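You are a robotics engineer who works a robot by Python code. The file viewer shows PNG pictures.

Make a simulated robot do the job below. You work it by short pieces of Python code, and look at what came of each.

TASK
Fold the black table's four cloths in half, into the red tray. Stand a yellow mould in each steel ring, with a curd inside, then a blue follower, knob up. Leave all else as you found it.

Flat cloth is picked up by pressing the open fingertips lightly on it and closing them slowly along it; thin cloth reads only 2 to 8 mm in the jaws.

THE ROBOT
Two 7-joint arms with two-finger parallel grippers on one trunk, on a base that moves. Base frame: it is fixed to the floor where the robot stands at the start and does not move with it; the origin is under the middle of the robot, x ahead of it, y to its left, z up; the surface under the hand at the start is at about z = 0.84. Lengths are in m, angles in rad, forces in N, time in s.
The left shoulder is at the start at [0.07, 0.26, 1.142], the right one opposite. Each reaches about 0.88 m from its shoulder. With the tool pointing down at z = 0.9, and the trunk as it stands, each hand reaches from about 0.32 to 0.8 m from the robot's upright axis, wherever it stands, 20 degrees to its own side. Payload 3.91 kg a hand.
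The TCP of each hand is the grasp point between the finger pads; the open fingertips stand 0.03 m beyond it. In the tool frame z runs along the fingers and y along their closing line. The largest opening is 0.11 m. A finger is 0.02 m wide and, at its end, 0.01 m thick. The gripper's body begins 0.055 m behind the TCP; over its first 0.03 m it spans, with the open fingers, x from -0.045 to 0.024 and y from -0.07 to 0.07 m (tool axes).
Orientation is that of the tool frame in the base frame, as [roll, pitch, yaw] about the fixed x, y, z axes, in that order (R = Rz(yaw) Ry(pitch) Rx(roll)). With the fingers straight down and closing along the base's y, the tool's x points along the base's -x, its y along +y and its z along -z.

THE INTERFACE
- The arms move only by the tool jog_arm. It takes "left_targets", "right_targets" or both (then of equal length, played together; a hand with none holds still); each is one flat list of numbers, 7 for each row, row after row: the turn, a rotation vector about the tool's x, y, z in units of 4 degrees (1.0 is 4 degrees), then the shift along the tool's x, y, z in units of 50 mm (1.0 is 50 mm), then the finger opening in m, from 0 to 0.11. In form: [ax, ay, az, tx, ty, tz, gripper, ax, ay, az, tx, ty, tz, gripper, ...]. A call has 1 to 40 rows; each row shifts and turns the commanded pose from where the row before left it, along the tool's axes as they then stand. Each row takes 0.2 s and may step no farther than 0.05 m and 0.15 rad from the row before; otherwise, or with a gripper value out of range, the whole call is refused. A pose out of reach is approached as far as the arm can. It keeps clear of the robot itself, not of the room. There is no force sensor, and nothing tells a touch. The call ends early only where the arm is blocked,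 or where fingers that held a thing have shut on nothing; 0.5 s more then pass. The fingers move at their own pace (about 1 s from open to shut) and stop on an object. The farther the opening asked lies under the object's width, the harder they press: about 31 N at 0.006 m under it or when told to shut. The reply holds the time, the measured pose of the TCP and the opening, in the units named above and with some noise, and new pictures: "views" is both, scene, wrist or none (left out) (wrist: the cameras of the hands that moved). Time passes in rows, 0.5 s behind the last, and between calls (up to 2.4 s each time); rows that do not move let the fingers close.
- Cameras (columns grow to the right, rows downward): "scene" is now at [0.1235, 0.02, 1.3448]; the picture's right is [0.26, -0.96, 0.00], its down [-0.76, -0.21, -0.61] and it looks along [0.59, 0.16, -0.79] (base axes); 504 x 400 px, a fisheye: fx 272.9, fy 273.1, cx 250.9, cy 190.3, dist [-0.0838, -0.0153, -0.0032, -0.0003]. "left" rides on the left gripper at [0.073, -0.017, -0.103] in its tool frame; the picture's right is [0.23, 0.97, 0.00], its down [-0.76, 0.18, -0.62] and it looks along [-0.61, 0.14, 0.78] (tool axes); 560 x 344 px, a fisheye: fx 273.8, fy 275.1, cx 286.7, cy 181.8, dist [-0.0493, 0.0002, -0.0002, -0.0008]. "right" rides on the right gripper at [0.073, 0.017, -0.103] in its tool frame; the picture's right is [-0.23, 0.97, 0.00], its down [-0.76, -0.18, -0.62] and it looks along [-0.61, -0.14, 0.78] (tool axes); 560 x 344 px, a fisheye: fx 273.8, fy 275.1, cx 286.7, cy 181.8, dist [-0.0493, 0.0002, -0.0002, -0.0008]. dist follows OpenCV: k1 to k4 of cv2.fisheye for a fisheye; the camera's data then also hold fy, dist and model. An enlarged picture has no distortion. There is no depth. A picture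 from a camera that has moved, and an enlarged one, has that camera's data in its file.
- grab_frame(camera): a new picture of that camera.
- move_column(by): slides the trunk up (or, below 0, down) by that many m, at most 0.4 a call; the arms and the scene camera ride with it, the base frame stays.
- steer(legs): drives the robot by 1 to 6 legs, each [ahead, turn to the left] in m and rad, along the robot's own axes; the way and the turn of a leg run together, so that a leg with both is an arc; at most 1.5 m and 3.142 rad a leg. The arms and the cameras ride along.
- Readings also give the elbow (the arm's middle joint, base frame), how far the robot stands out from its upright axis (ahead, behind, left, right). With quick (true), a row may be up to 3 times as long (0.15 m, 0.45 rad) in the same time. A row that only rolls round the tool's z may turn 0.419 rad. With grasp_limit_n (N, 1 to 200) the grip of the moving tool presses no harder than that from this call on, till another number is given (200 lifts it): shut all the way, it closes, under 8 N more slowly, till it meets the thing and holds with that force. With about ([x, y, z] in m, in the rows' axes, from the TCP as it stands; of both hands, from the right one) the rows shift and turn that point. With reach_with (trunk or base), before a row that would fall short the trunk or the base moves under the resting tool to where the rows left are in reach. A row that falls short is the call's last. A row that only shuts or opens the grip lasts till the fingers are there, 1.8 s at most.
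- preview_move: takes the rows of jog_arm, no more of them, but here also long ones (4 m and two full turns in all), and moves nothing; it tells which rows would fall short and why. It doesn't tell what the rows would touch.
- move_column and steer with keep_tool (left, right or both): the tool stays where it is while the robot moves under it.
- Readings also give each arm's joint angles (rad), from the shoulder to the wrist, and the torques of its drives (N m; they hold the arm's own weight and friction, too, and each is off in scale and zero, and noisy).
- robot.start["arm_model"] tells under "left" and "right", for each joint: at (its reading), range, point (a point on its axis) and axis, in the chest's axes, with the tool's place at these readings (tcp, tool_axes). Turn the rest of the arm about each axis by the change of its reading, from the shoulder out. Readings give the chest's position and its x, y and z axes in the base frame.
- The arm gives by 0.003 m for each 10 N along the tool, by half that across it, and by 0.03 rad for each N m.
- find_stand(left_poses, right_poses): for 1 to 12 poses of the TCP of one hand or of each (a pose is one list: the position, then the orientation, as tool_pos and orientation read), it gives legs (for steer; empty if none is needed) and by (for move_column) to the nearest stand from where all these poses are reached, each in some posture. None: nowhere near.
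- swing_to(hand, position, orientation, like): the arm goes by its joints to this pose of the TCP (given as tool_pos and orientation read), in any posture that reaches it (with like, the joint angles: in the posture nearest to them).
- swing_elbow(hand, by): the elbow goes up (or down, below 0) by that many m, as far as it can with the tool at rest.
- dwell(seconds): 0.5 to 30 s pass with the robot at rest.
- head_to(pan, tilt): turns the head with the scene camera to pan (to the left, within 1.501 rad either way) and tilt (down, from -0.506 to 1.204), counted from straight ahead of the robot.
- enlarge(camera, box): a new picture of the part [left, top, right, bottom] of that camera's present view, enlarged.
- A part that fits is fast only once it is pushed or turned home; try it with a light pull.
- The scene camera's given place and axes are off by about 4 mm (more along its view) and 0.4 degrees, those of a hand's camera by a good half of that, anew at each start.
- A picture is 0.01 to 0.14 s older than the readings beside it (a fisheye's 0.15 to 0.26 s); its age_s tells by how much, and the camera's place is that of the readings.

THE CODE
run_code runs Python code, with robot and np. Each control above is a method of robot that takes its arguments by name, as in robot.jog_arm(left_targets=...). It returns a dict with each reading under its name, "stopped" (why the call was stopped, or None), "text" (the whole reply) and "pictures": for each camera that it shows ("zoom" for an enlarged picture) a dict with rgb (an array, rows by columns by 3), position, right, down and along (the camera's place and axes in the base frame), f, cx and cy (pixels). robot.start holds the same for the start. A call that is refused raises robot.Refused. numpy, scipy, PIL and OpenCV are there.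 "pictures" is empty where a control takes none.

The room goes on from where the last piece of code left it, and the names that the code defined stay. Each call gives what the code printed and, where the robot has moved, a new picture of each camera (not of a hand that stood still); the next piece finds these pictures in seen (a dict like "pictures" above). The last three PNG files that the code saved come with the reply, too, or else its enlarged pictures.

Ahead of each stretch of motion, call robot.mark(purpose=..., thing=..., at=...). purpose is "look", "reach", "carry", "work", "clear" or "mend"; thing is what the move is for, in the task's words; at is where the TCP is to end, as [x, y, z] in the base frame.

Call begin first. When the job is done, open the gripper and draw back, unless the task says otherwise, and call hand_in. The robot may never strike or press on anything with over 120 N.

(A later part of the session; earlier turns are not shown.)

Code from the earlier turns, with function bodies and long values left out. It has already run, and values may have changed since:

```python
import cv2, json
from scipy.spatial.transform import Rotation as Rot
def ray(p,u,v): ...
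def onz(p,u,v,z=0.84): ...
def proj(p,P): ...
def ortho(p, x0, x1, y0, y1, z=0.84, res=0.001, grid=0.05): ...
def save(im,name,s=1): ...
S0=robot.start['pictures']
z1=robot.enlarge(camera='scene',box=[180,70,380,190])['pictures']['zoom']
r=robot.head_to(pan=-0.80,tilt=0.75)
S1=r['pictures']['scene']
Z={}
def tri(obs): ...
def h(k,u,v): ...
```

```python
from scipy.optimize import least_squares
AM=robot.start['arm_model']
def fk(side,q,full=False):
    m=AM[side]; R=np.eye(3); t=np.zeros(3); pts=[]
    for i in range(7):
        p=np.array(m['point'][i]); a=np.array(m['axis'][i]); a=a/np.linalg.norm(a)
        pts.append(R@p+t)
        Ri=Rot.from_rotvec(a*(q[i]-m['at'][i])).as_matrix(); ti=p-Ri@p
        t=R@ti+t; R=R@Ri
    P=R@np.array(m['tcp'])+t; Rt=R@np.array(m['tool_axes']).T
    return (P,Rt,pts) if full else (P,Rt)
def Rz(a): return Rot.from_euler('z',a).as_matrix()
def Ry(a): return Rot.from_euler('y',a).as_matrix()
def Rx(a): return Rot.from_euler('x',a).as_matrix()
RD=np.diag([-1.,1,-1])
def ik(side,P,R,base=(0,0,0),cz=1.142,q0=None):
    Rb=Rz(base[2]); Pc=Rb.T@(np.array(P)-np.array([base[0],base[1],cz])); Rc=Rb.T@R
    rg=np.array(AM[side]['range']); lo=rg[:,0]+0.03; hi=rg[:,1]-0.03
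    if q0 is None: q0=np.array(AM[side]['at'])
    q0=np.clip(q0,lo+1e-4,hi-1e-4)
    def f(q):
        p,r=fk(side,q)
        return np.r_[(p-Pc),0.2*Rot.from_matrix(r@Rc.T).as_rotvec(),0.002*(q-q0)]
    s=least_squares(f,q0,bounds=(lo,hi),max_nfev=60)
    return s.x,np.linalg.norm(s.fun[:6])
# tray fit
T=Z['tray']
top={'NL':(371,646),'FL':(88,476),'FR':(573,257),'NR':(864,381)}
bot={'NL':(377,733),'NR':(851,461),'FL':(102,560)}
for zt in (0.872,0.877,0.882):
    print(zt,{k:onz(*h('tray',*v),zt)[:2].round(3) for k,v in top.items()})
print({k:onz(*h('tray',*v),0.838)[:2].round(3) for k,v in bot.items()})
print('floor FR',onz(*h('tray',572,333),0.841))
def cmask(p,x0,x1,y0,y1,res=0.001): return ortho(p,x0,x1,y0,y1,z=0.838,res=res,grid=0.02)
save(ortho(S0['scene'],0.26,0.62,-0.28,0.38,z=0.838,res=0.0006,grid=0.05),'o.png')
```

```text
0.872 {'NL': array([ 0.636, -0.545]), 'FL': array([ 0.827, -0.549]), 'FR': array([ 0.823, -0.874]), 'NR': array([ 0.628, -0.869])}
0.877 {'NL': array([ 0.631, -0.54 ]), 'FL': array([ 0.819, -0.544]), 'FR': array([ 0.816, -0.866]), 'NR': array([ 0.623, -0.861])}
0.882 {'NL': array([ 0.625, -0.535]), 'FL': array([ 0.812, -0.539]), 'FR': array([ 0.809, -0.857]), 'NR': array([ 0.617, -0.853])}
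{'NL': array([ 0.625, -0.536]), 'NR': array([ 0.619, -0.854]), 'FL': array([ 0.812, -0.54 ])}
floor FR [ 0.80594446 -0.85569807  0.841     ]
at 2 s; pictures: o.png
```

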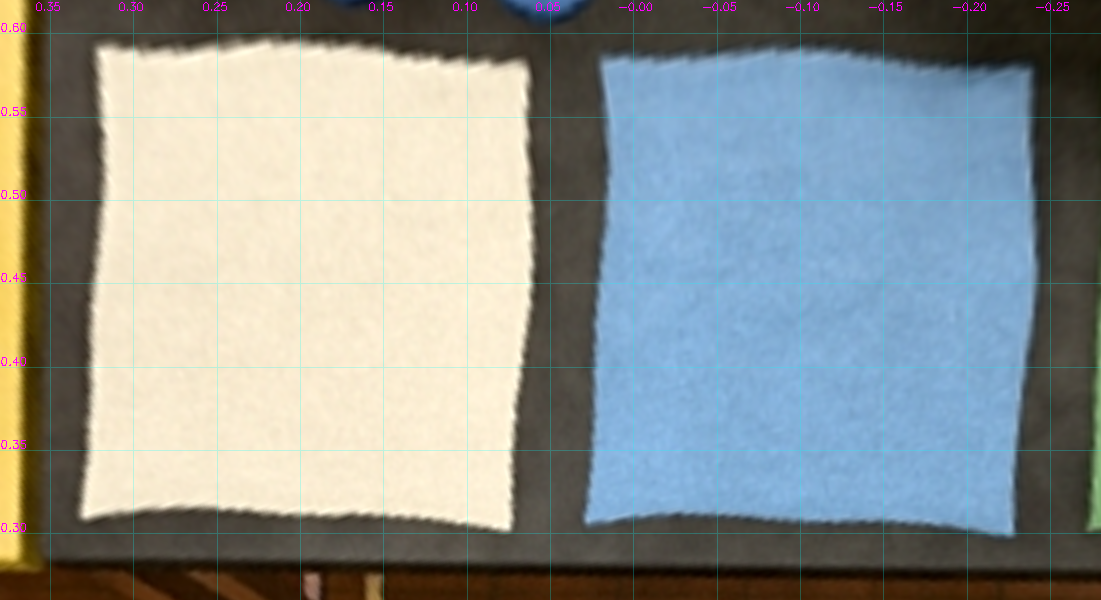

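```python
for z in (0.0,0.15,0.3):
    print(z,[onz(S0['scene'],u/2,v/2,z)[:2].round(3).tolist() for u,v in [(412,688),(450,670),(500,663),(560,675),(600,703),(620,735)]])
RL=np.array([[0,1,0],[1,0,0],[0,0,-1.]]).T
RR=np.array([[0,-1,0],[-1,0,0],[0,0,-1.]]).T
print(np.linalg.det(RL),np.linalg.det(RR))
qL0=np.array(AM['left']['at']).copy(); qL0[6]-=1.57
qR0=np.array(AM['right']['at']).copy(); qR0[6]-=1.57
def tp(tip,R): return np.array(tip)-0.03*R[:,2]
def test(base,poses,cz=1.142):
    out=[]
    for (xl,yl,xr,yr,z,tilt) in poses:
        a=Ry(-np.radians(tilt))@RL; b=Ry(-np.radians(tilt))@RR
        ql,el=ik('left',tp([xl,yl,z],a),a,base,cz,qL0); qr,er=ik('right',tp([xr,yr,z],b),b,base,cz,qR0)
        out.append((round(el,3),round(ql[3],2),round(er,3),round(qr[3],2)))
    return out
lay=[(0.85,-0.595,0.85,-0.80,1.02,35),(0.80,-0.595,0.80,-0.80,0.97,30),(0.67,-0.595,0.67,-0.80,0.845,20)]
for base in [(0.0,-0.55,-0.15),(0.06,-0.5,-0.25),(0.08,-0.45,-0.35),(0.08,-0.55,-0.2),(0.1,-0.4,-0.4)]:
    print(base,test(base,lay))
print('cream',test((0,0,0),[(0.45,0.295,0.45,0.09,0.837,0),(0.45,0.295,0.45,0.09,1.05,0)]))
for hd in (0,0.3,0.6):
    print('blue',hd,test((0.08,-0.5,hd),[(0.445,-0.005,0.445,-0.21,0.837,0),(0.445,-0.005,0.445,-0.21,1.03,0)]))
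for hd in (0,-0.25):
    print('green',hd,test((0.08,-0.5,hd),[(0.445,-0.3,0.445,-0.505,0.837,0),(0.445,-0.3,0.445,-0.505,1.03,0)]))
    print('yellow',hd,test((0.08,-0.5,hd),[(0.445,-0.6,0.445,-0.805,0.837,0),(0.445,-0.6,0.445,-0.805,1.03,0)]))
```

```text
0.0 [[0.163, 0.257], [0.241, 0.183], [0.294, 0.071], [0.298, -0.079], [0.241, -0.195], [0.16, -0.267]]
0.15 [[0.159, 0.231], [0.228, 0.165], [0.275, 0.065], [0.278, -0.068], [0.228, -0.171], [0.156, -0.235]]
0.3 [[0.154, 0.204], [0.215, 0.146], [0.256, 0.06], [0.259, -0.057], [0.215, -0.147], [0.152, -0.203]]
1.0 1.0
(0.0, -0.55, -0.15) [(np.float64(0.015), np.float64(0.31), np.float64(0.016), np.float64(0.28)), (np.float64(0.0), np.float64(0.6), np.float64(0.0), np.float64(0.58)), (np.float64(0.0), np.float64(1.23), np.float64(0.0), np.float64(1.26))]
(0.06, -0.5, -0.25) [(np.float64(0.0), np.float64(0.8), np.float64(0.0), np.float64(0.57)), (np.float64(0.0), np.float64(1.06), np.float64(0.0), np.float64(0.89)), (np.float64(0.0), np.float64(1.48), np.float64(0.0), np.float64(1.44))]
(0.08, -0.45, -0.35) [(np.float64(0.0), np.float64(0.92), np.float64(0.0), np.float64(0.43)), (np.float64(0.0), np.float64(1.14), np.float64(0.0), np.float64(0.81)), (np.float64(0.0), np.float64(1.52), np.float64(0.0), np.float64(1.39))]
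(0.08, -0.55, -0.2) [(np.float64(0.0), np.float64(1.05), np.float64(0.0), np.float64(0.86)), (np.float64(0.0), np.float64(1.26), np.float64(0.0), np.float64(1.12)), (np.float64(0.0), np.float64(1.65), np.float64(0.0), np.float64(1.6))]
(0.1, -0.4, -0.4) [(np.float64(0.0), np.float64(0.87), np.float64(0.0), np.float64(0.42)), (np.float64(0.0), np.float64(1.09), np.float64(0.0), np.float64(0.8)), (np.float64(0.0), np.float64(1.45), np.float64(0.0), np.float64(1.37))]
cream [(np.float64(0.0), np.float64(2.11), np.float64(0.0), np.float64(1.47)), (np.float64(0.0), np.float64(2.05), np.float64(0.0), np.float64(1.37))]
blue 0 [(np.float64(0.0), np.float64(2.12), np.float64(0.093), np.float64(1.41)), (np.float64(0.039), np.float64(2.12), np.float64(0.084), np.float64(1.45))]
blue 0.3 [(np.float64(0.0), np.float64(1.89), np.float64(0.018), np.float64(1.25)), (np.float64(0.0), np.float64(1.84), np.float64(0.016), np.float64(1.3))]
blue 0.6 [(np.float64(0.0), np.float64(1.55), np.float64(0.0), np.float64(1.59)), (np.float64(0.0), np.float64(1.49), np.float64(0.0), np.float64(1.54))]
green 0 [(np.float64(0.0), np.float64(2.41), np.float64(0.0), np.float64(2.06)), (np.float64(0.0), np.float64(2.39), np.float64(0.0), np.float64(2.04))]
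yellow 0 [(np.float64(0.0), np.float64(1.75), np.float64(0.0), np.float64(2.43)), (np.float64(0.0), np.float64(1.72), np.float64(0.0), np.float64(2.41))]
green -0.25 [(np.float64(0.031), np.float64(2.48), np.float64(0.0), np.float64(1.81)), (np.float64(0.025), np.float64(2.48), np.float64(0.0), np.float64(1.78))]
yellow -0.25 [(np.float64(0.0), np.float64(2.0), np.float64(0.0), np.float64(2.18)), (np.float64(0.0), np.float64(1.98), np.float64(0.0), np.float64(2.14))]
at 2 s; pictures: none, as the robot has not moved
```

```python
from scipy.interpolate import CubicHermiteSpline, PchipInterpolator
def RofE(e): return Rot.from_euler('xyz',e).as_matrix()
last=r
CMD={}
def sync(r,sides=('left','right'),grip=True):
    for s in sides:
        g=r[s+'_grip_width'] if (grip or s not in CMD) else CMD[s][2]
        CMD[s]=[np.array(r[s+'_tool_pos'],float),RofE(r[s+'_orientation']),g]
sync(r)
def spline(ts,Y):
    Y=np.array(Y,float); ts=np.array(ts,float)
    d=PchipInterpolator(ts,Y).derivative()(ts) if len(ts)>2 else np.zeros_like(Y)
    d[0]=0; d[-1]=0
    return CubicHermiteSpline(ts,Y,d)
def plan(keys,v=0.036,w=0.11,minrows=3,dur=None):
    # keys: {side:[(P,R,g),...]} same count; returns {side:[(P,R,g) per row]}
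    K={s:[tuple(CMD[s])]+[(np.array(P,float),R,g) for P,R,g in k] for s,k in keys.items()}
    n=len(next(iter(K.values())))
    seg=[]
    for i in range(1,n):
        m=0.8
        for s in K:
            m=max(m,np.linalg.norm(K[s][i][0]-K[s][i-1][0])/v,Rot.from_matrix(K[s][i-1][1].T@K[s][i][1]).magnitude()/w)
        if dur is not None and dur[i-1]: m=max(m,dur[i-1])
        seg.append(m)
    ts=np.r_[0,np.cumsum(seg)]; N=max(minrows,int(np.ceil(ts[-1])))
    while True:
        out={}; ok=True
        tt=np.linspace(0,ts[-1],N+1)
        for s,k in K.items():
            Ps=spline(ts,[a[0] for a in k])(tt)
            R0=k[0][1]; rv=spline(ts,[Rot.from_matrix(a[1]@R0.T).as_rotvec() for a in k])(tt)
            Rs=[Rot.from_rotvec(x).as_matrix()@R0 for x in rv]
            gs=np.interp(tt,ts,[a[2] for a in k])
            if np.linalg.norm(np.diff(Ps,axis=0),axis=1).max()>0.049: ok=False
            if max(Rot.from_matrix(Rs[i].T@Rs[i+1]).magnitude() for i in range(N))>0.147: ok=False
            out[s]=[(Ps[i],Rs[i],float(np.clip(gs[i],0,0.11))) for i in range(1,N+1)]
        if ok: return out
        N+=1
def rows(s,poses):
    P,R,_=CMD[s]; L=[]
    for P2,R2,g in poses:
        L+=list(Rot.from_matrix(R.T@R2).as_rotvec()/np.radians(4))+list(R.T@(P2-P)/0.05)+[g]
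        P,R=P2,R2
    return [round(float(x),5) for x in L]
def prev(pl):
    return robot.preview_move(**{s+'_targets':rows(s,p) for s,p in pl.items()})['text']
def show(r,sides=('left','right')):
    if r['stopped']: print('STOPPED',r['stopped'])
    for s in sides:
        P=np.array(r[s+'_tool_pos']); R=RofE(r[s+'_orientation'])
        print(s,'t',r['time_s'],'P',P,'err mm',((P-CMD[s][0])*1000).round(1),'rot err',Rot.from_matrix(R@CMD[s][1].T).as_rotvec().round(3),'g',r[s+'_grip_width'],'q',r[s+'_joint angles'],'tq',r[s+'_joint torques'])
def run(pl,verbose=True,**kw):
    global last
    r=robot.jog_arm(**{s+'_targets':rows(s,p) for s,p in pl.items()},**kw)
    for s,p in pl.items(): CMD[s]=[np.array(p[-1][0]),p[-1][1],p[-1][2]]
    last=r
    if verbose or r['stopped']: show(r,list(pl))
    if r['stopped']: print(r['text']); raise RuntimeError('stopped')
    return r
def go(keys,v=0.036,w=0.11,dur=None,minrows=3,**kw): return run(plan(keys,v,w,minrows,dur),**kw)
a=np.radians(-2); Ra=Rz(a)
gl=np.array([0.450,0.298]); gr=np.array([0.443,0.092])
pl=plan({'left':[([*gl,0.837+0.03+0.05],Ra@RL,0.05)],'right':[([*gr,0.837+0.03+0.05],Ra@RR,0.05)]})
print(len(pl['left'])); print(prev(pl))
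```

```text
17
every row is in reach
at 2 s; pictures: scene
```

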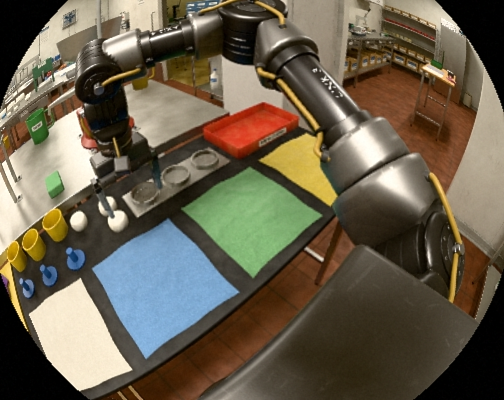

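```python
robot.mark(purpose='reach',thing='cream cloth',at=[0.447,0.195,0.867])
robot.head_to(pan=0.42,tilt=0.92)
r=run(pl,views='both')
P1=r['pictures']
for k in ('left','right'): save(P1[k]['rgb'],k+'.png',2)
save(P1['scene']['rgb'],'s.png',2)
```

```text
left t 7.2 P [0.4496 0.2981 0.9169] err mm [-0.4  0.1 -0.1] rot err [ 0.002 -0.     0.002] g 0.0501 q [2.089, 0.709, -2.215, 2.142, -1.126, 0.173, 1.312] tq [14.45, -1.63, 5.47, -5.61, 0.21, -0.02, 0.09]
right t 7.2 P [0.4431 0.0915 0.917 ] err mm [ 0.1 -0.5  0. ] rot err [-0.002 -0.006 -0.001] g 0.0501 q [2.004, -0.283, -2.009, 1.576, -1.007, 0.408, 1.92] tq [18.32, 3.31, 4.86, -2.83, -0.11, 0.0, -0.46]
at 7 s; pictures: scene, right, left, left.png, right.png, s.png
```

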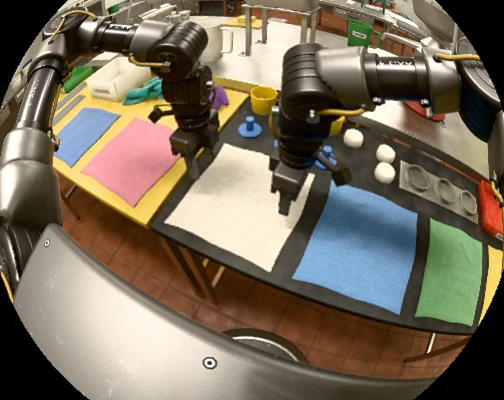

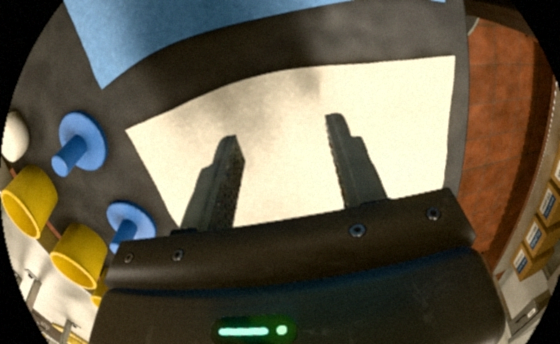

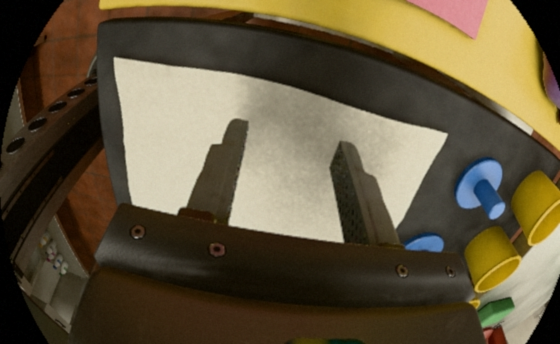

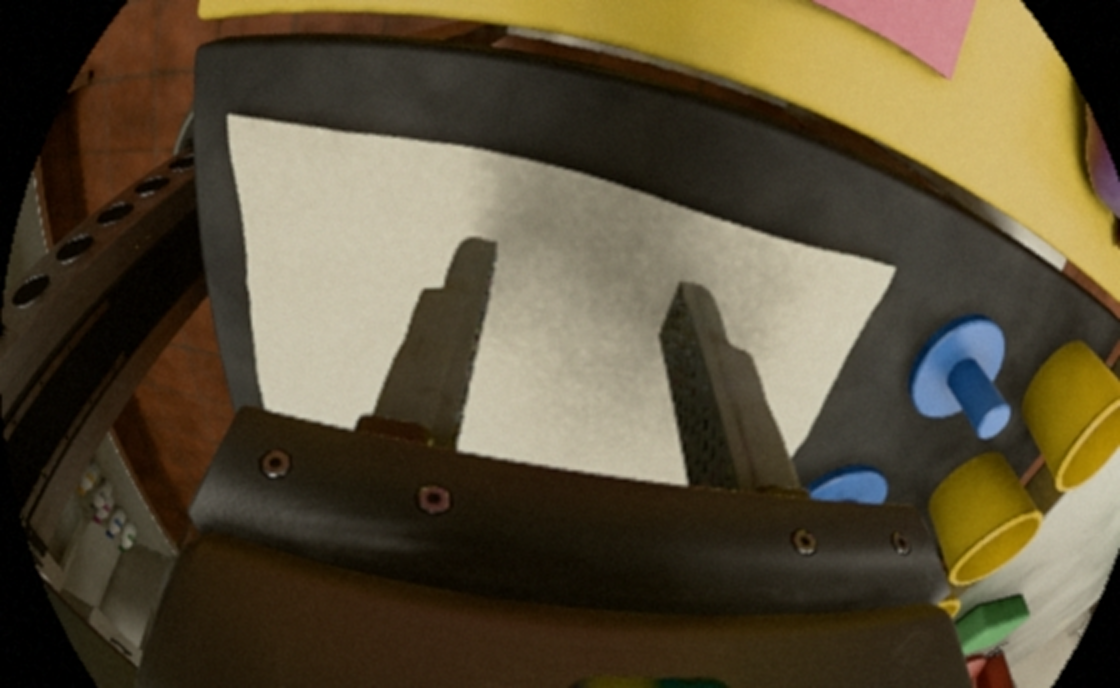

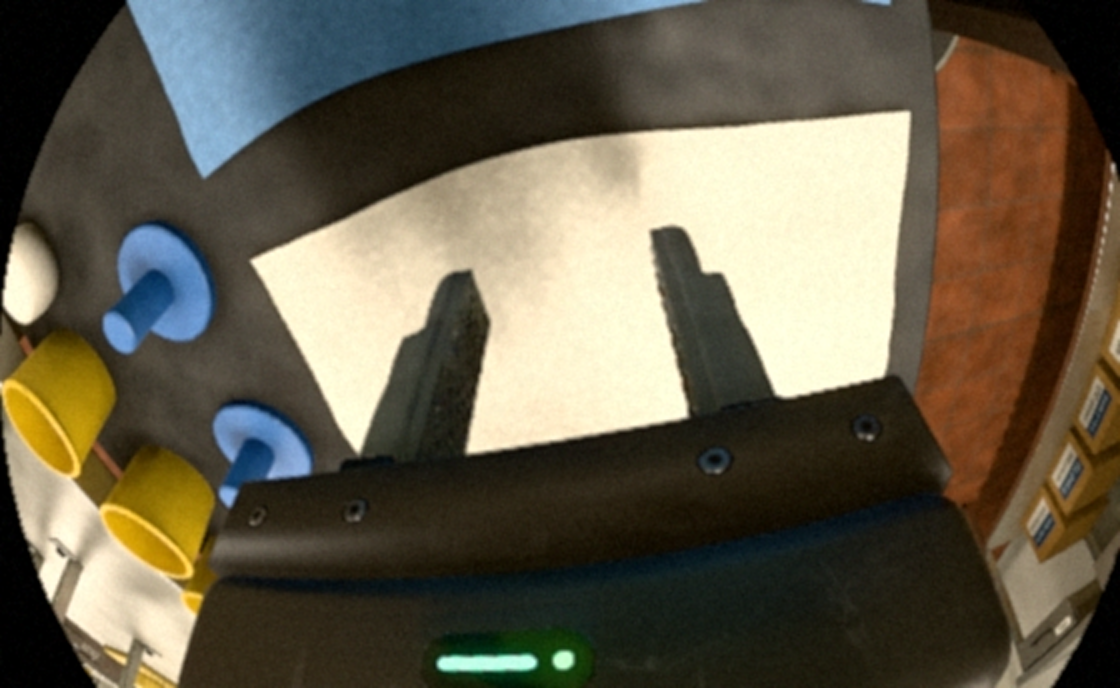

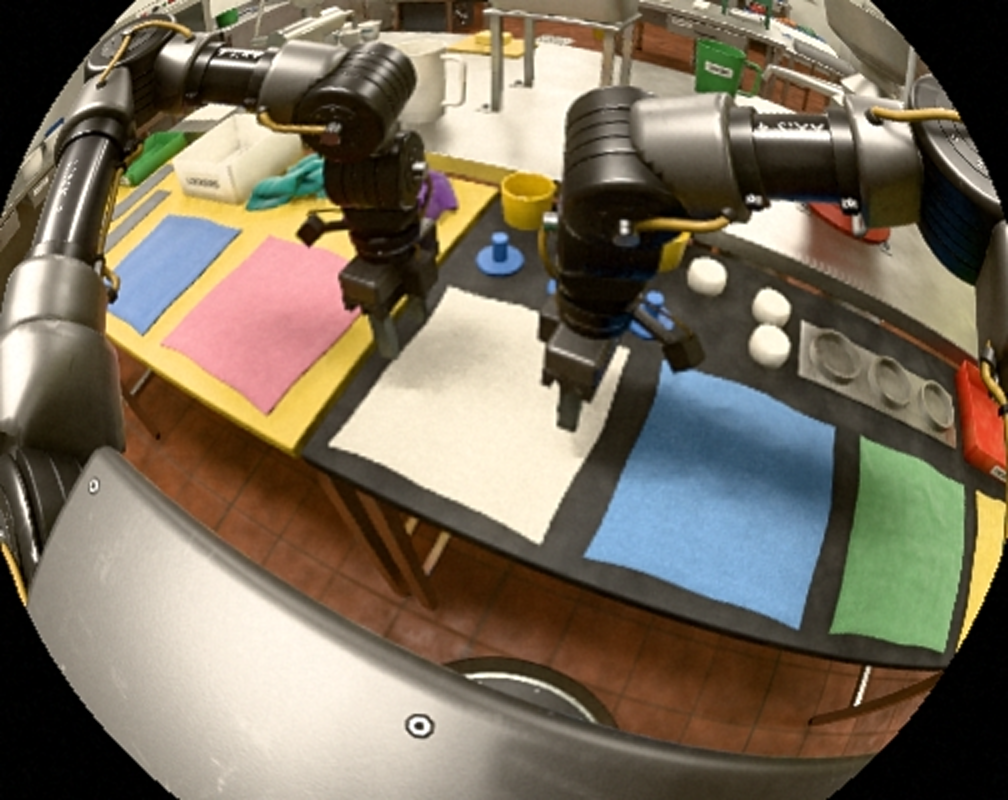

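```python
Z['L2']=robot.enlarge(camera='left',box=[100,40,470,260])['pictures']['zoom']
Z['R3']=robot.enlarge(camera='right',box=[50,40,470,250])['pictures']['zoom']
Z['S2']=robot.enlarge(camera='scene',box=[150,80,420,330])['pictures']['zoom']
for k in ['L2','R3','S2']: save(Z[k]['rgb'],k+'.png',2); print(Z[k]['rgb'].shape,Z[k]['f'])
```

```text
(560, 560, 3) 288.7
(560, 560, 3) 222.5
(504, 504, 3) 370.6
at 7 s; pictures: L2.png, R3.png, S2.png
```

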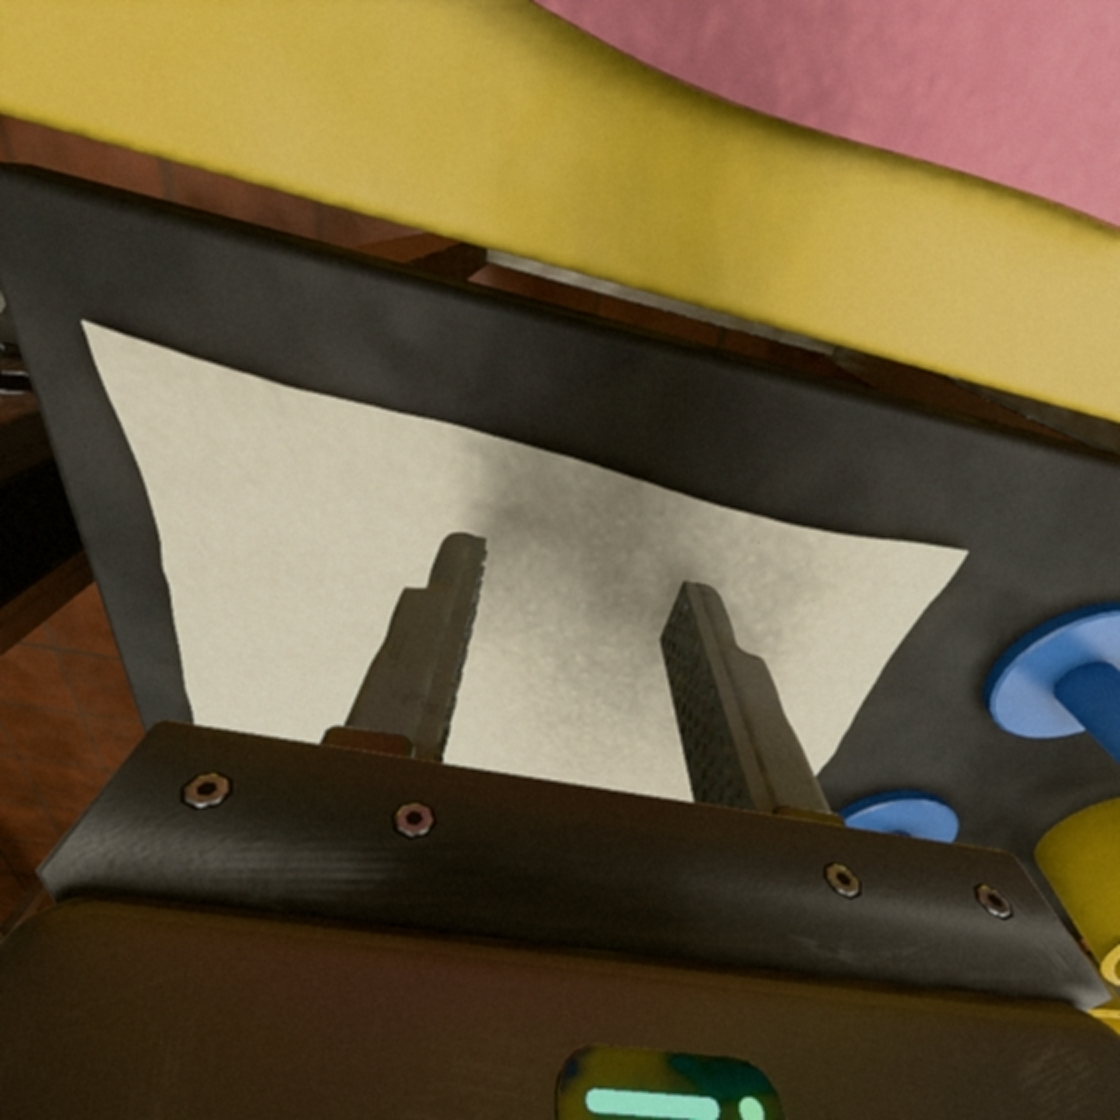

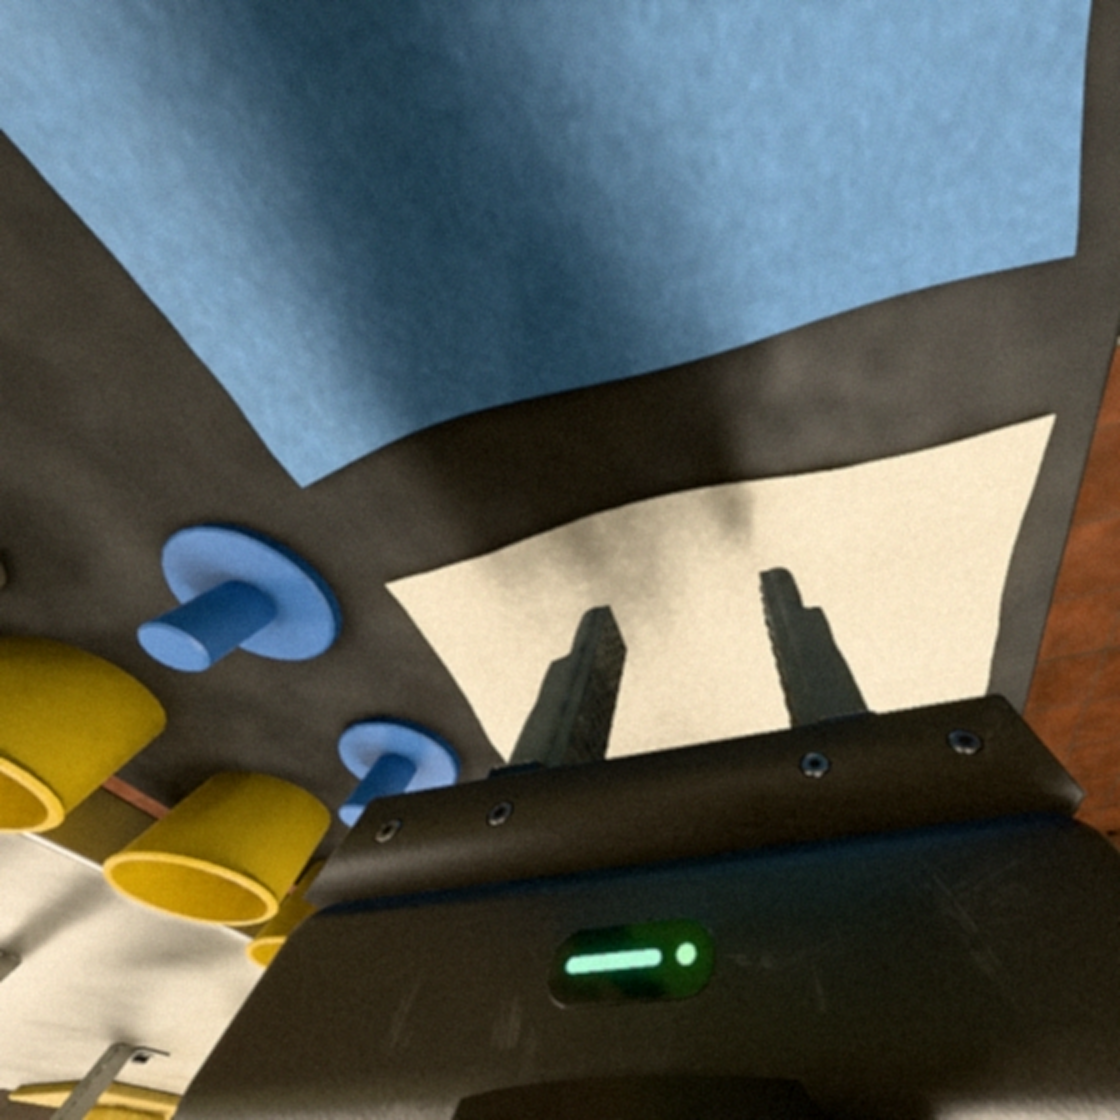

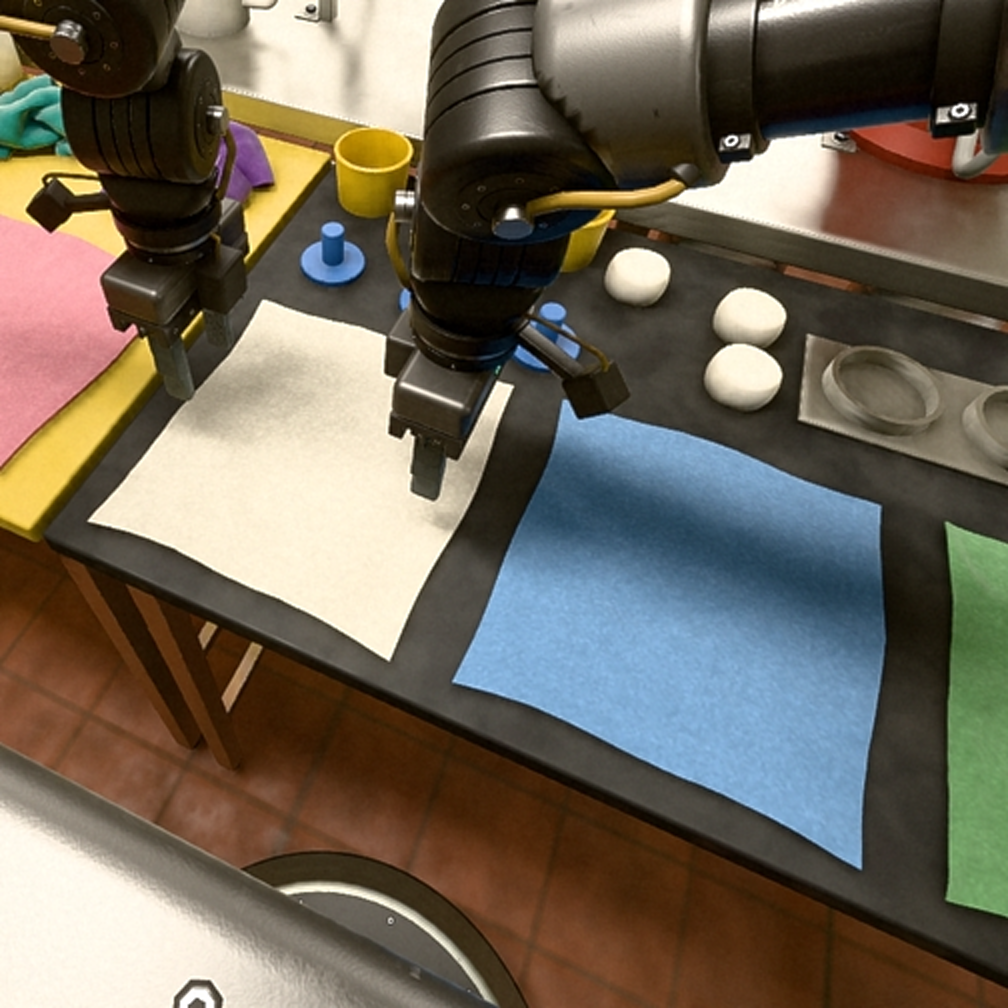

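```python
CAMOF={'z1':'scene','tray':'scene','rings':'scene','curds':'scene','S2':'scene','leg':'scene','L1':'left','L2':'left','R1':'right','R2':'right','R3':'right'}
def hh(k,u,v,s=2): return (CAMOF[k],Z[k],(u+.5)/s-.5,(v+.5)/s-.5)
OBS={
'cFL':[hh('L1',1047,457),hh('R2',1070,653),hh('z1',37,326,1),hh('L2',969,551),hh('S2',263,299)],
'cFR':[hh('L1',324,257),hh('R2',529,761),hh('curds',589,700),hh('R3',386,583),hh('S2',514,386),hh('z1',236,371,1)],
'cNL':[hh('L2',81,320),hh('S2',88,520)],
'cNR':[hh('R3',1055,414),hh('S2',390,660)],
'bFL':[hh('L1',186,232),hh('R2',448,785),hh('curds',689,632),hh('R3',303,487),hh('S2',563,399),hh('z1',274,377,1)],
'bNL':[hh('R3',1075,254),hh('S2',453,682)],
'bFR':[hh('R1',245,423),hh('rings',502,805),hh('S2',881,506),hh('R2',48,864)],
'gFL':[hh('R1',67,482),hh('rings',605,729),hh('S2',945,521)],
'plNL':[hh('R1',585,604),hh('rings',237,805),hh('S2',799,419)],
'k1':[hh('L1',256,465),hh('R2',528,887),hh('curds',527,557),hh('z1',259,311,1),hh('R3',173,646),hh('S2',553,311)],
'k2':[hh('R2',734,861),hh('curds',218,709),hh('z1',169,289,1)],
'k3':[hh('L1',899,663),hh('R2',952,842),hh('z1',85,266,1),hh('S2',332,232)],
}
PLANE=['cFL','cFR','cNL','cNR','bFL','bNL','bFR','gFL']
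CAL={c:np.zeros(6) for c in('scene','left','right')}
def cor(p,c,cal=None):
    x=(cal or CAL)[c]; A=np.array([p['right'],p['down'],p['along']],float).T
    U,_,Vt=np.linalg.svd(A); A=U@Vt
    q=dict(p); q['position']=np.array(p['position'])+A@x[:3]; B=A@Rot.from_rotvec(x[3:]).as_matrix()
    q['right'],q['down'],q['along']=B.T
    return q
def bundle(OBS,PLANE,extra=None):
    names=list(OBS); cams=['scene','left','right']
    X0=np.concatenate([tri([o[1:] for o in OBS[n]])[0] for n in names])
    def f(x):
        cal={c:x[6*i:6*i+6] for i,c in enumerate(cams)}; zt=x[18]; X=x[19:].reshape(-1,3); res=[]
        cache={}
        for n,P in zip(names,X):
            for c,p,u,v in OBS[n]:
                if id(p) not in cache: cache[id(p)]=cor(p,c,cal)
                q=cache[id(p)]; d=ray(q,u,v); e=P-q['position']; dist=np.linalg.norm(e)
                res+=list((e-d*(e@d))/np.hypot(0.0007,0.0012*dist))
            if n in PLANE: res.append((P[2]-zt)/0.0005)
        res+=list(cal['scene']/np.array([.003,.003,.006,.005,.005,.005]))
        for c in('left','right'): res+=list(cal[c]/np.array([.0016,.0016,.003,.003,.003,.003]))
        if extra: res+=extra(cal,zt,dict(zip(names,X)))
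        return np.array(res)
    s=least_squares(f,np.r_[np.zeros(18),0.838,X0],x_scale=0.001)
    cov=np.linalg.inv(s.jac.T@s.jac)
    print('rms',np.sqrt(np.mean(s.fun**2)).round(2),'max',np.abs(s.fun).max().round(2),'zt',s.x[18].round(4),'+-',np.sqrt(cov[18,18]).round(4))
    for i,c in enumerate(cams): CAL[c]=s.x[6*i:6*i+6]; print(c,(CAL[c]*1000).round(1))
    return dict(zip(names,s.x[19:].reshape(-1,3)))
PTS=bundle(OBS,PLANE)
for k,v in PTS.items(): print(k,v.round(4))
```

```text
rms 0.51 max 2.31 zt 0.8434 +- 0.0015
scene [ 0.6 -1.9  7.7 -2.  -3.  -1.5]
left [-1.  -2.8 -2.1  1.6 -0.3 -3.6]
right [ 2.6  0.1 -6.9 -0.8  0.5  4.2]
cFL [0.5817 0.3145 0.8439]
cFR [0.5752 0.0636 0.8434]
cNL [0.3102 0.3259 0.8432]
cNR [0.3037 0.072  0.8432]
bFL [0.5784 0.0206 0.8433]
bNL [0.307  0.0285 0.8433]
bFR [ 0.5723 -0.2303  0.8434]
gFL [ 0.5773 -0.2758  0.8434]
plNL [ 0.6358 -0.1667  0.8453]
k1 [0.634  0.0532 0.8853]
k2 [0.6436 0.1631 0.8847]
k3 [0.6582 0.2754 0.8836]
at 7 s; pictures: none, as the robot has not moved
```

```python
Z['Lf']=robot.enlarge(camera='left',box=[205,100,385,200])['pictures']['zoom']
Z['Rf']=robot.enlarge(camera='right',box=[195,100,375,200])['pictures']['zoom']
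r1=last
for k,s in(('Lf','left'),('Rf','right')):
    im=cv2.resize(Z[k]['rgb'],None,fx=2,fy=2,interpolation=cv2.INTER_CUBIC)
    P=np.array(r1[s+'_tool_pos']);R=RofE(r1[s+'_orientation'])
    for p,col in((Z[k],(255,0,0)),(cor(Z[k],s),(0,255,0))):
        for x in(-.01,.01):
            for y in(-.025,.025):
                uv=(proj(p,P+R@[x,y,.03])+.5)*2-.5; cv2.circle(im,tuple(int(round(a)) for a in uv),4,col,1)
    save(im,k+'.png')
```

```text
at 7 s; pictures: Lf.png, Rf.png
```

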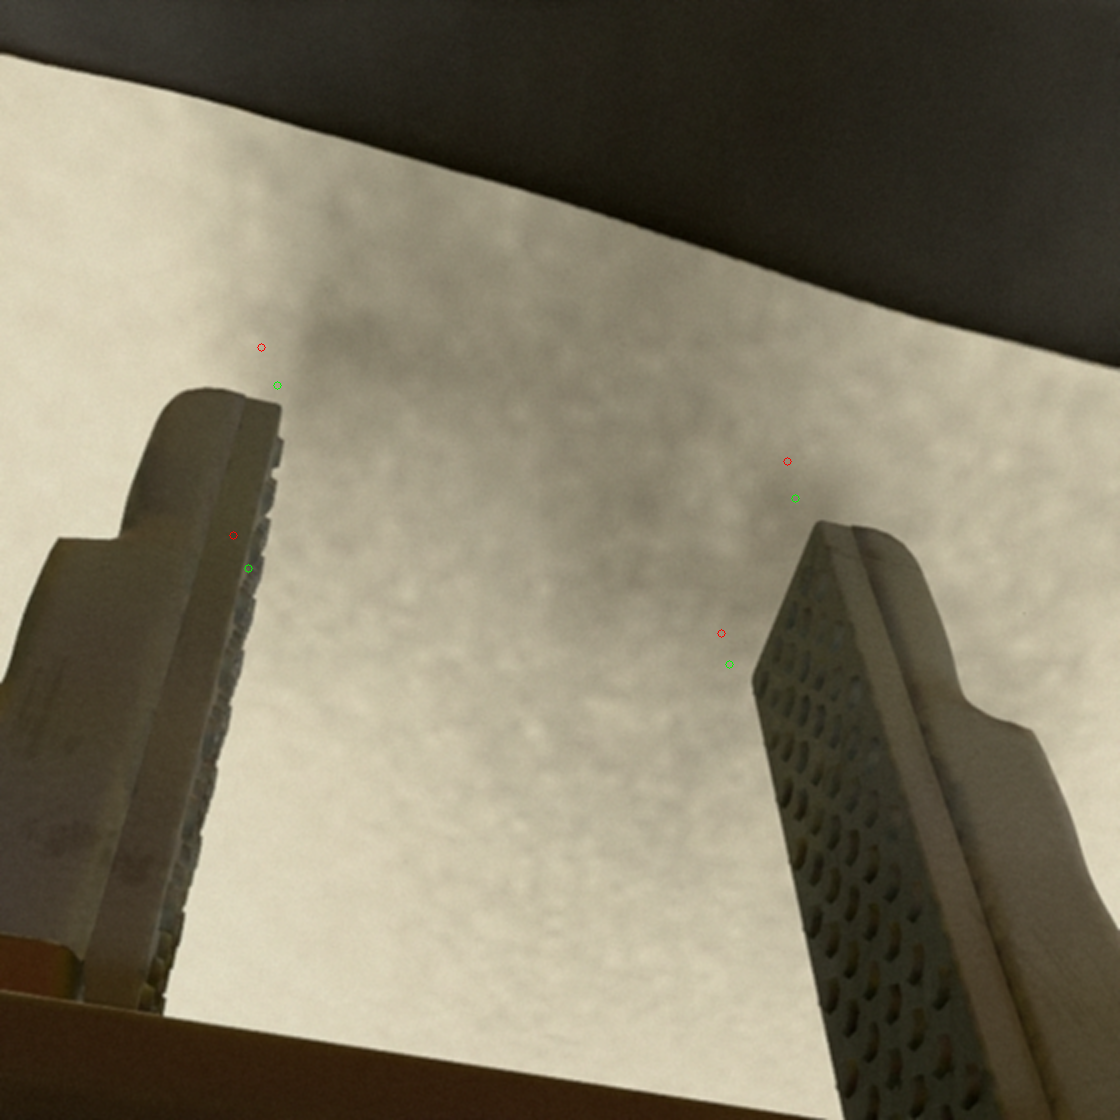

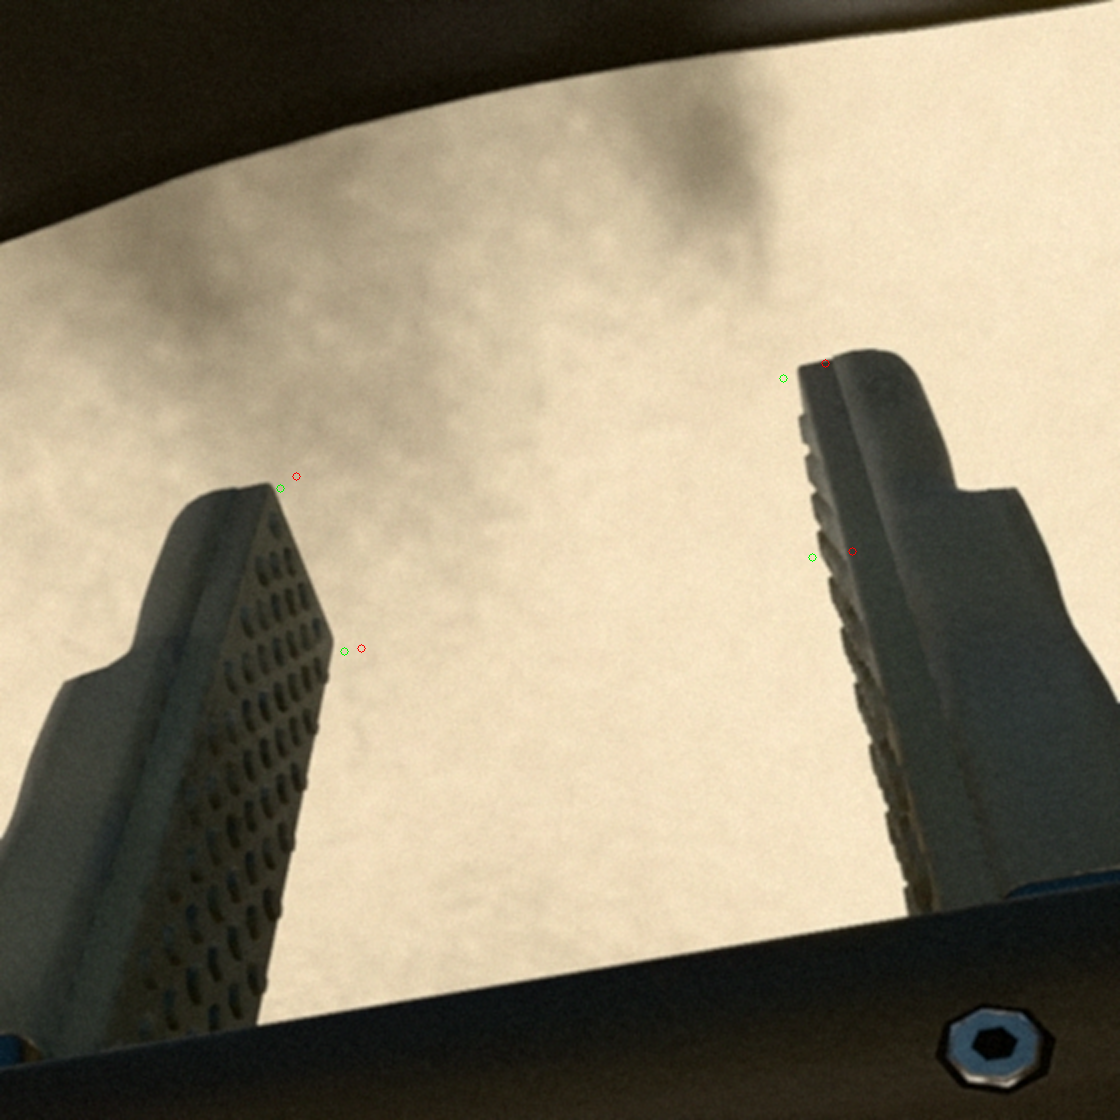

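```python
FT=[('left',Z['Lf'],281,404,1,-1),('left',Z['Lf'],819,521,1,1),('left',Z['Lf'],752,682,-1,1),('right',Z['Rf'],271,483,1,-1),('right',Z['Rf'],333,641,-1,-1),('right',Z['Rf'],798,368,1,1)]
def extra_ft(cal,zt,X):
    res=[]
    for s,p,u,v,sx,sy in FT:
        P=np.array(r1[s+'_tool_pos']);R=RofE(r1[s+'_orientation']); q=cor(p,s,cal)
        e=P+R@[sx*.0098,sy*.0257,.0295]-q['position']; d=ray(q,(u+.5)/2-.5,(v+.5)/2-.5)
        res+=list((e-d*(e@d))/0.0007)
    return res
PTS=bundle(OBS,PLANE,extra_ft)
for k,v in PTS.items(): print(k,v.round(4))
ZT=PTS['cFL'][2]
a=ortho(cor(Z['L2'],'left'),0.28,0.62,0.2,0.36,z=ZT,res=0.0005,grid=0.02)
b=ortho(cor(Z['R3'],'right'),0.28,0.62,0.0,0.2,z=ZT,res=0.0005,grid=0.02)
save(np.hstack([a,b]),'o.png',1.3)
print((PTS['cFL']+PTS['cNL'])/2,(PTS['cFR']+PTS['cNR'])/2)
```

```text
rms 0.56 max 2.6 zt 0.8432 +- 0.0009
scene [ 0.3 -2.3  7.7 -2.6 -3.  -2. ]
left [-2.4 -4.2 -1.7 -0.1  2.4 -3.5]
right [ 2.5  0.8 -6.7  0.7  1.6  3. ]
cFL [0.5811 0.3146 0.8437]
cFR [0.5753 0.0641 0.8432]
cNL [0.31   0.3263 0.843 ]
cNR [0.3036 0.0723 0.8431]
bFL [0.5786 0.021  0.8431]
bNL [0.307  0.0288 0.8431]
bFR [ 0.5728 -0.2303  0.8432]
gFL [ 0.5778 -0.2757  0.8432]
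plNL [ 0.6365 -0.1666  0.8446]
k1 [0.6339 0.0536 0.8853]
k2 [0.6436 0.1635 0.8847]
k3 [0.6574 0.2751 0.8841]
[0.44558838 0.3204892  0.84337118] [0.43940969 0.06819759 0.84315087]
at 7 s; pictures: o.png
```

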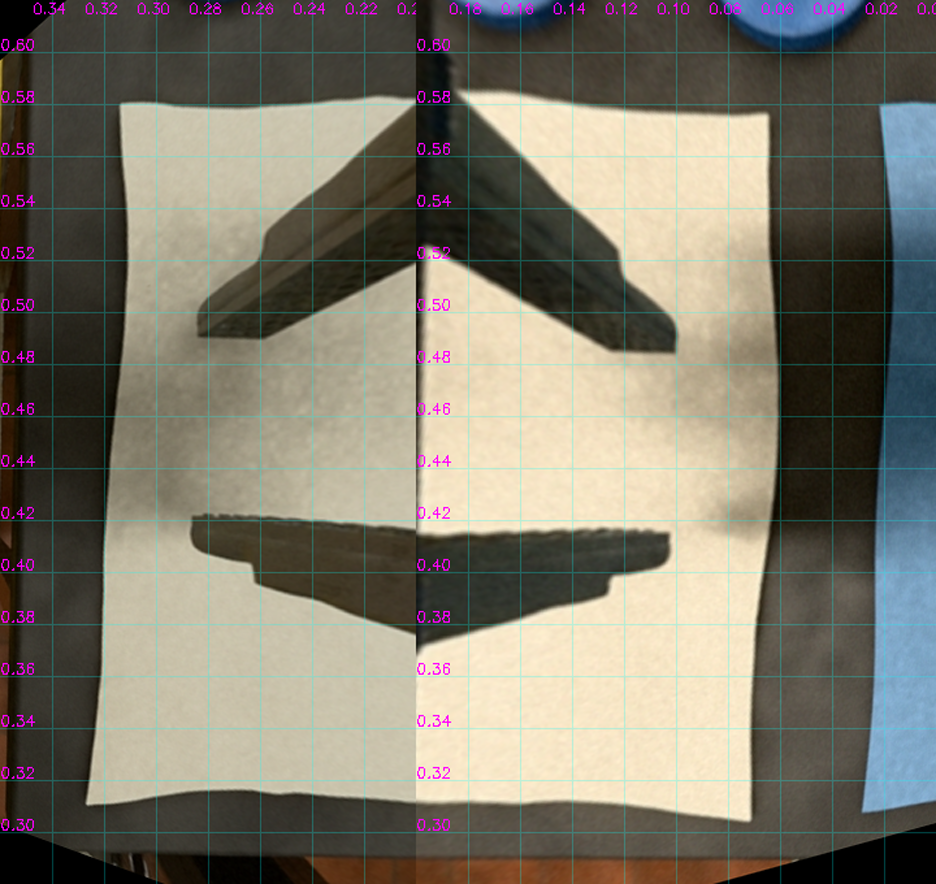

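```python
Ra=Rz(np.radians(-1.5))
gl=np.array([0.4455,0.294]); gr=np.array([0.4402,0.086])
robot.mark(purpose='reach',thing='cream cloth',at=[0.443,0.19,0.870])
r=go({'left':[([*gl,0.882],Ra@RL,0.05),([*gl,0.870],Ra@RL,0.05)],'right':[([*gr,0.882],Ra@RR,0.05),([*gr,0.870],Ra@RR,0.05)]},dur=[3,3],views='wrist')
```

```text
left t 8.7 P [0.4454 0.294  0.8712] err mm [-0.1  0.   1.2] rot err [ 0.002 -0.     0.003] g 0.0501 q [1.946, 0.714, -2.175, 2.131, -1.129, 0.058, 1.321] tq [13.91, -1.51, 5.5, -4.14, 0.26, 0.18, 0.07]
right t 8.7 P [0.4403 0.0857 0.8718] err mm [ 0.1 -0.3  1.8] rot err [-0.002 -0.006 -0.003] g 0.0501 q [1.918, -0.288, -2.058, 1.585, -0.981, 0.319, 1.916] tq [16.4, 1.54, 4.31, -1.07, -0.18, 0.4, -0.4]
at 9 s; pictures: scene, right, left
```

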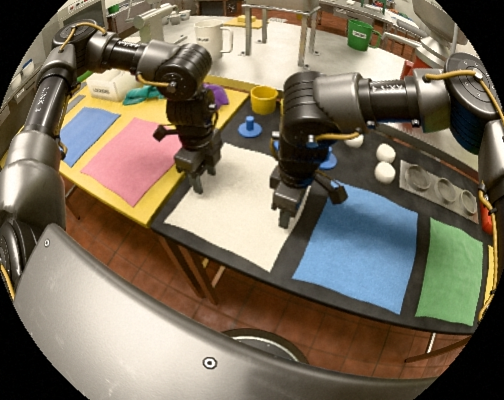

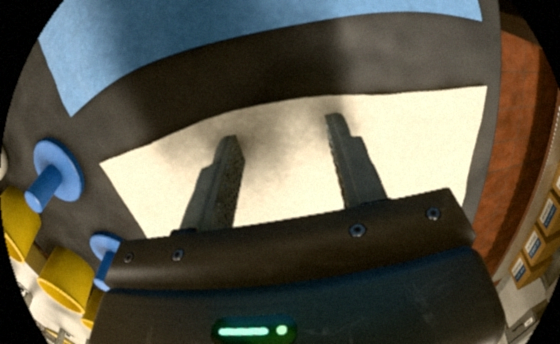

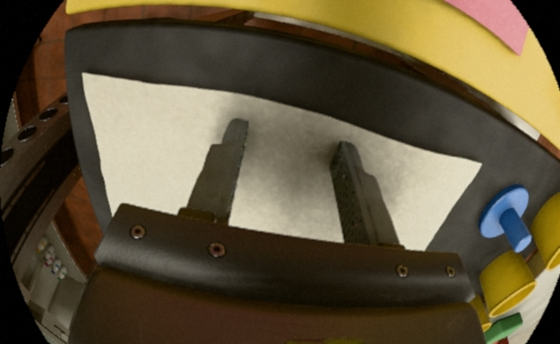

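```python
robot.mark(purpose='work',thing='cream cloth',at=[0.443,0.19,0.870])
def griprows(gs,sides=('left','right')): return {s:[(CMD[s][0],CMD[s][1],g) for g in gs] for s in sides}
r=run(griprows([0.044,0.038,0.032,0.026,0.02,0.014,0.0,0.0]),views='wrist')
for k in ('left','right'): save(robot.enlarge(camera=k,box=[130,40,450,260])['pictures']['zoom']['rgb'],k+'.png',1.5)
save(robot.enlarge(camera='scene',box=[150,130,340,300])['pictures']['zoom']['rgb'],'s.png',2)
```

```text
left t 16.7 P [0.4446 0.2939 0.8712] err mm [-0.9 -0.1  1.2] rot err [-0.003 -0.004  0.   ] g 0.0025 q [1.944, 0.719, -2.171, 2.135, -1.127, 0.056, 1.316] tq [14.28, -0.75, 5.09, -5.25, -0.12, -0.29, 0.07]
right t 16.7 P [0.44   0.0865 0.8717] err mm [-0.2  0.5  1.7] rot err [0.    0.002 0.002] g 0.0034 q [1.915, -0.288, -2.056, 1.576, -0.981, 0.328, 1.906] tq [17.41, 2.34, 3.44, -1.62, -0.64, 0.1, -0.41]
at 17 s; pictures: scene, right, left, left.png, right.png, s.png
```

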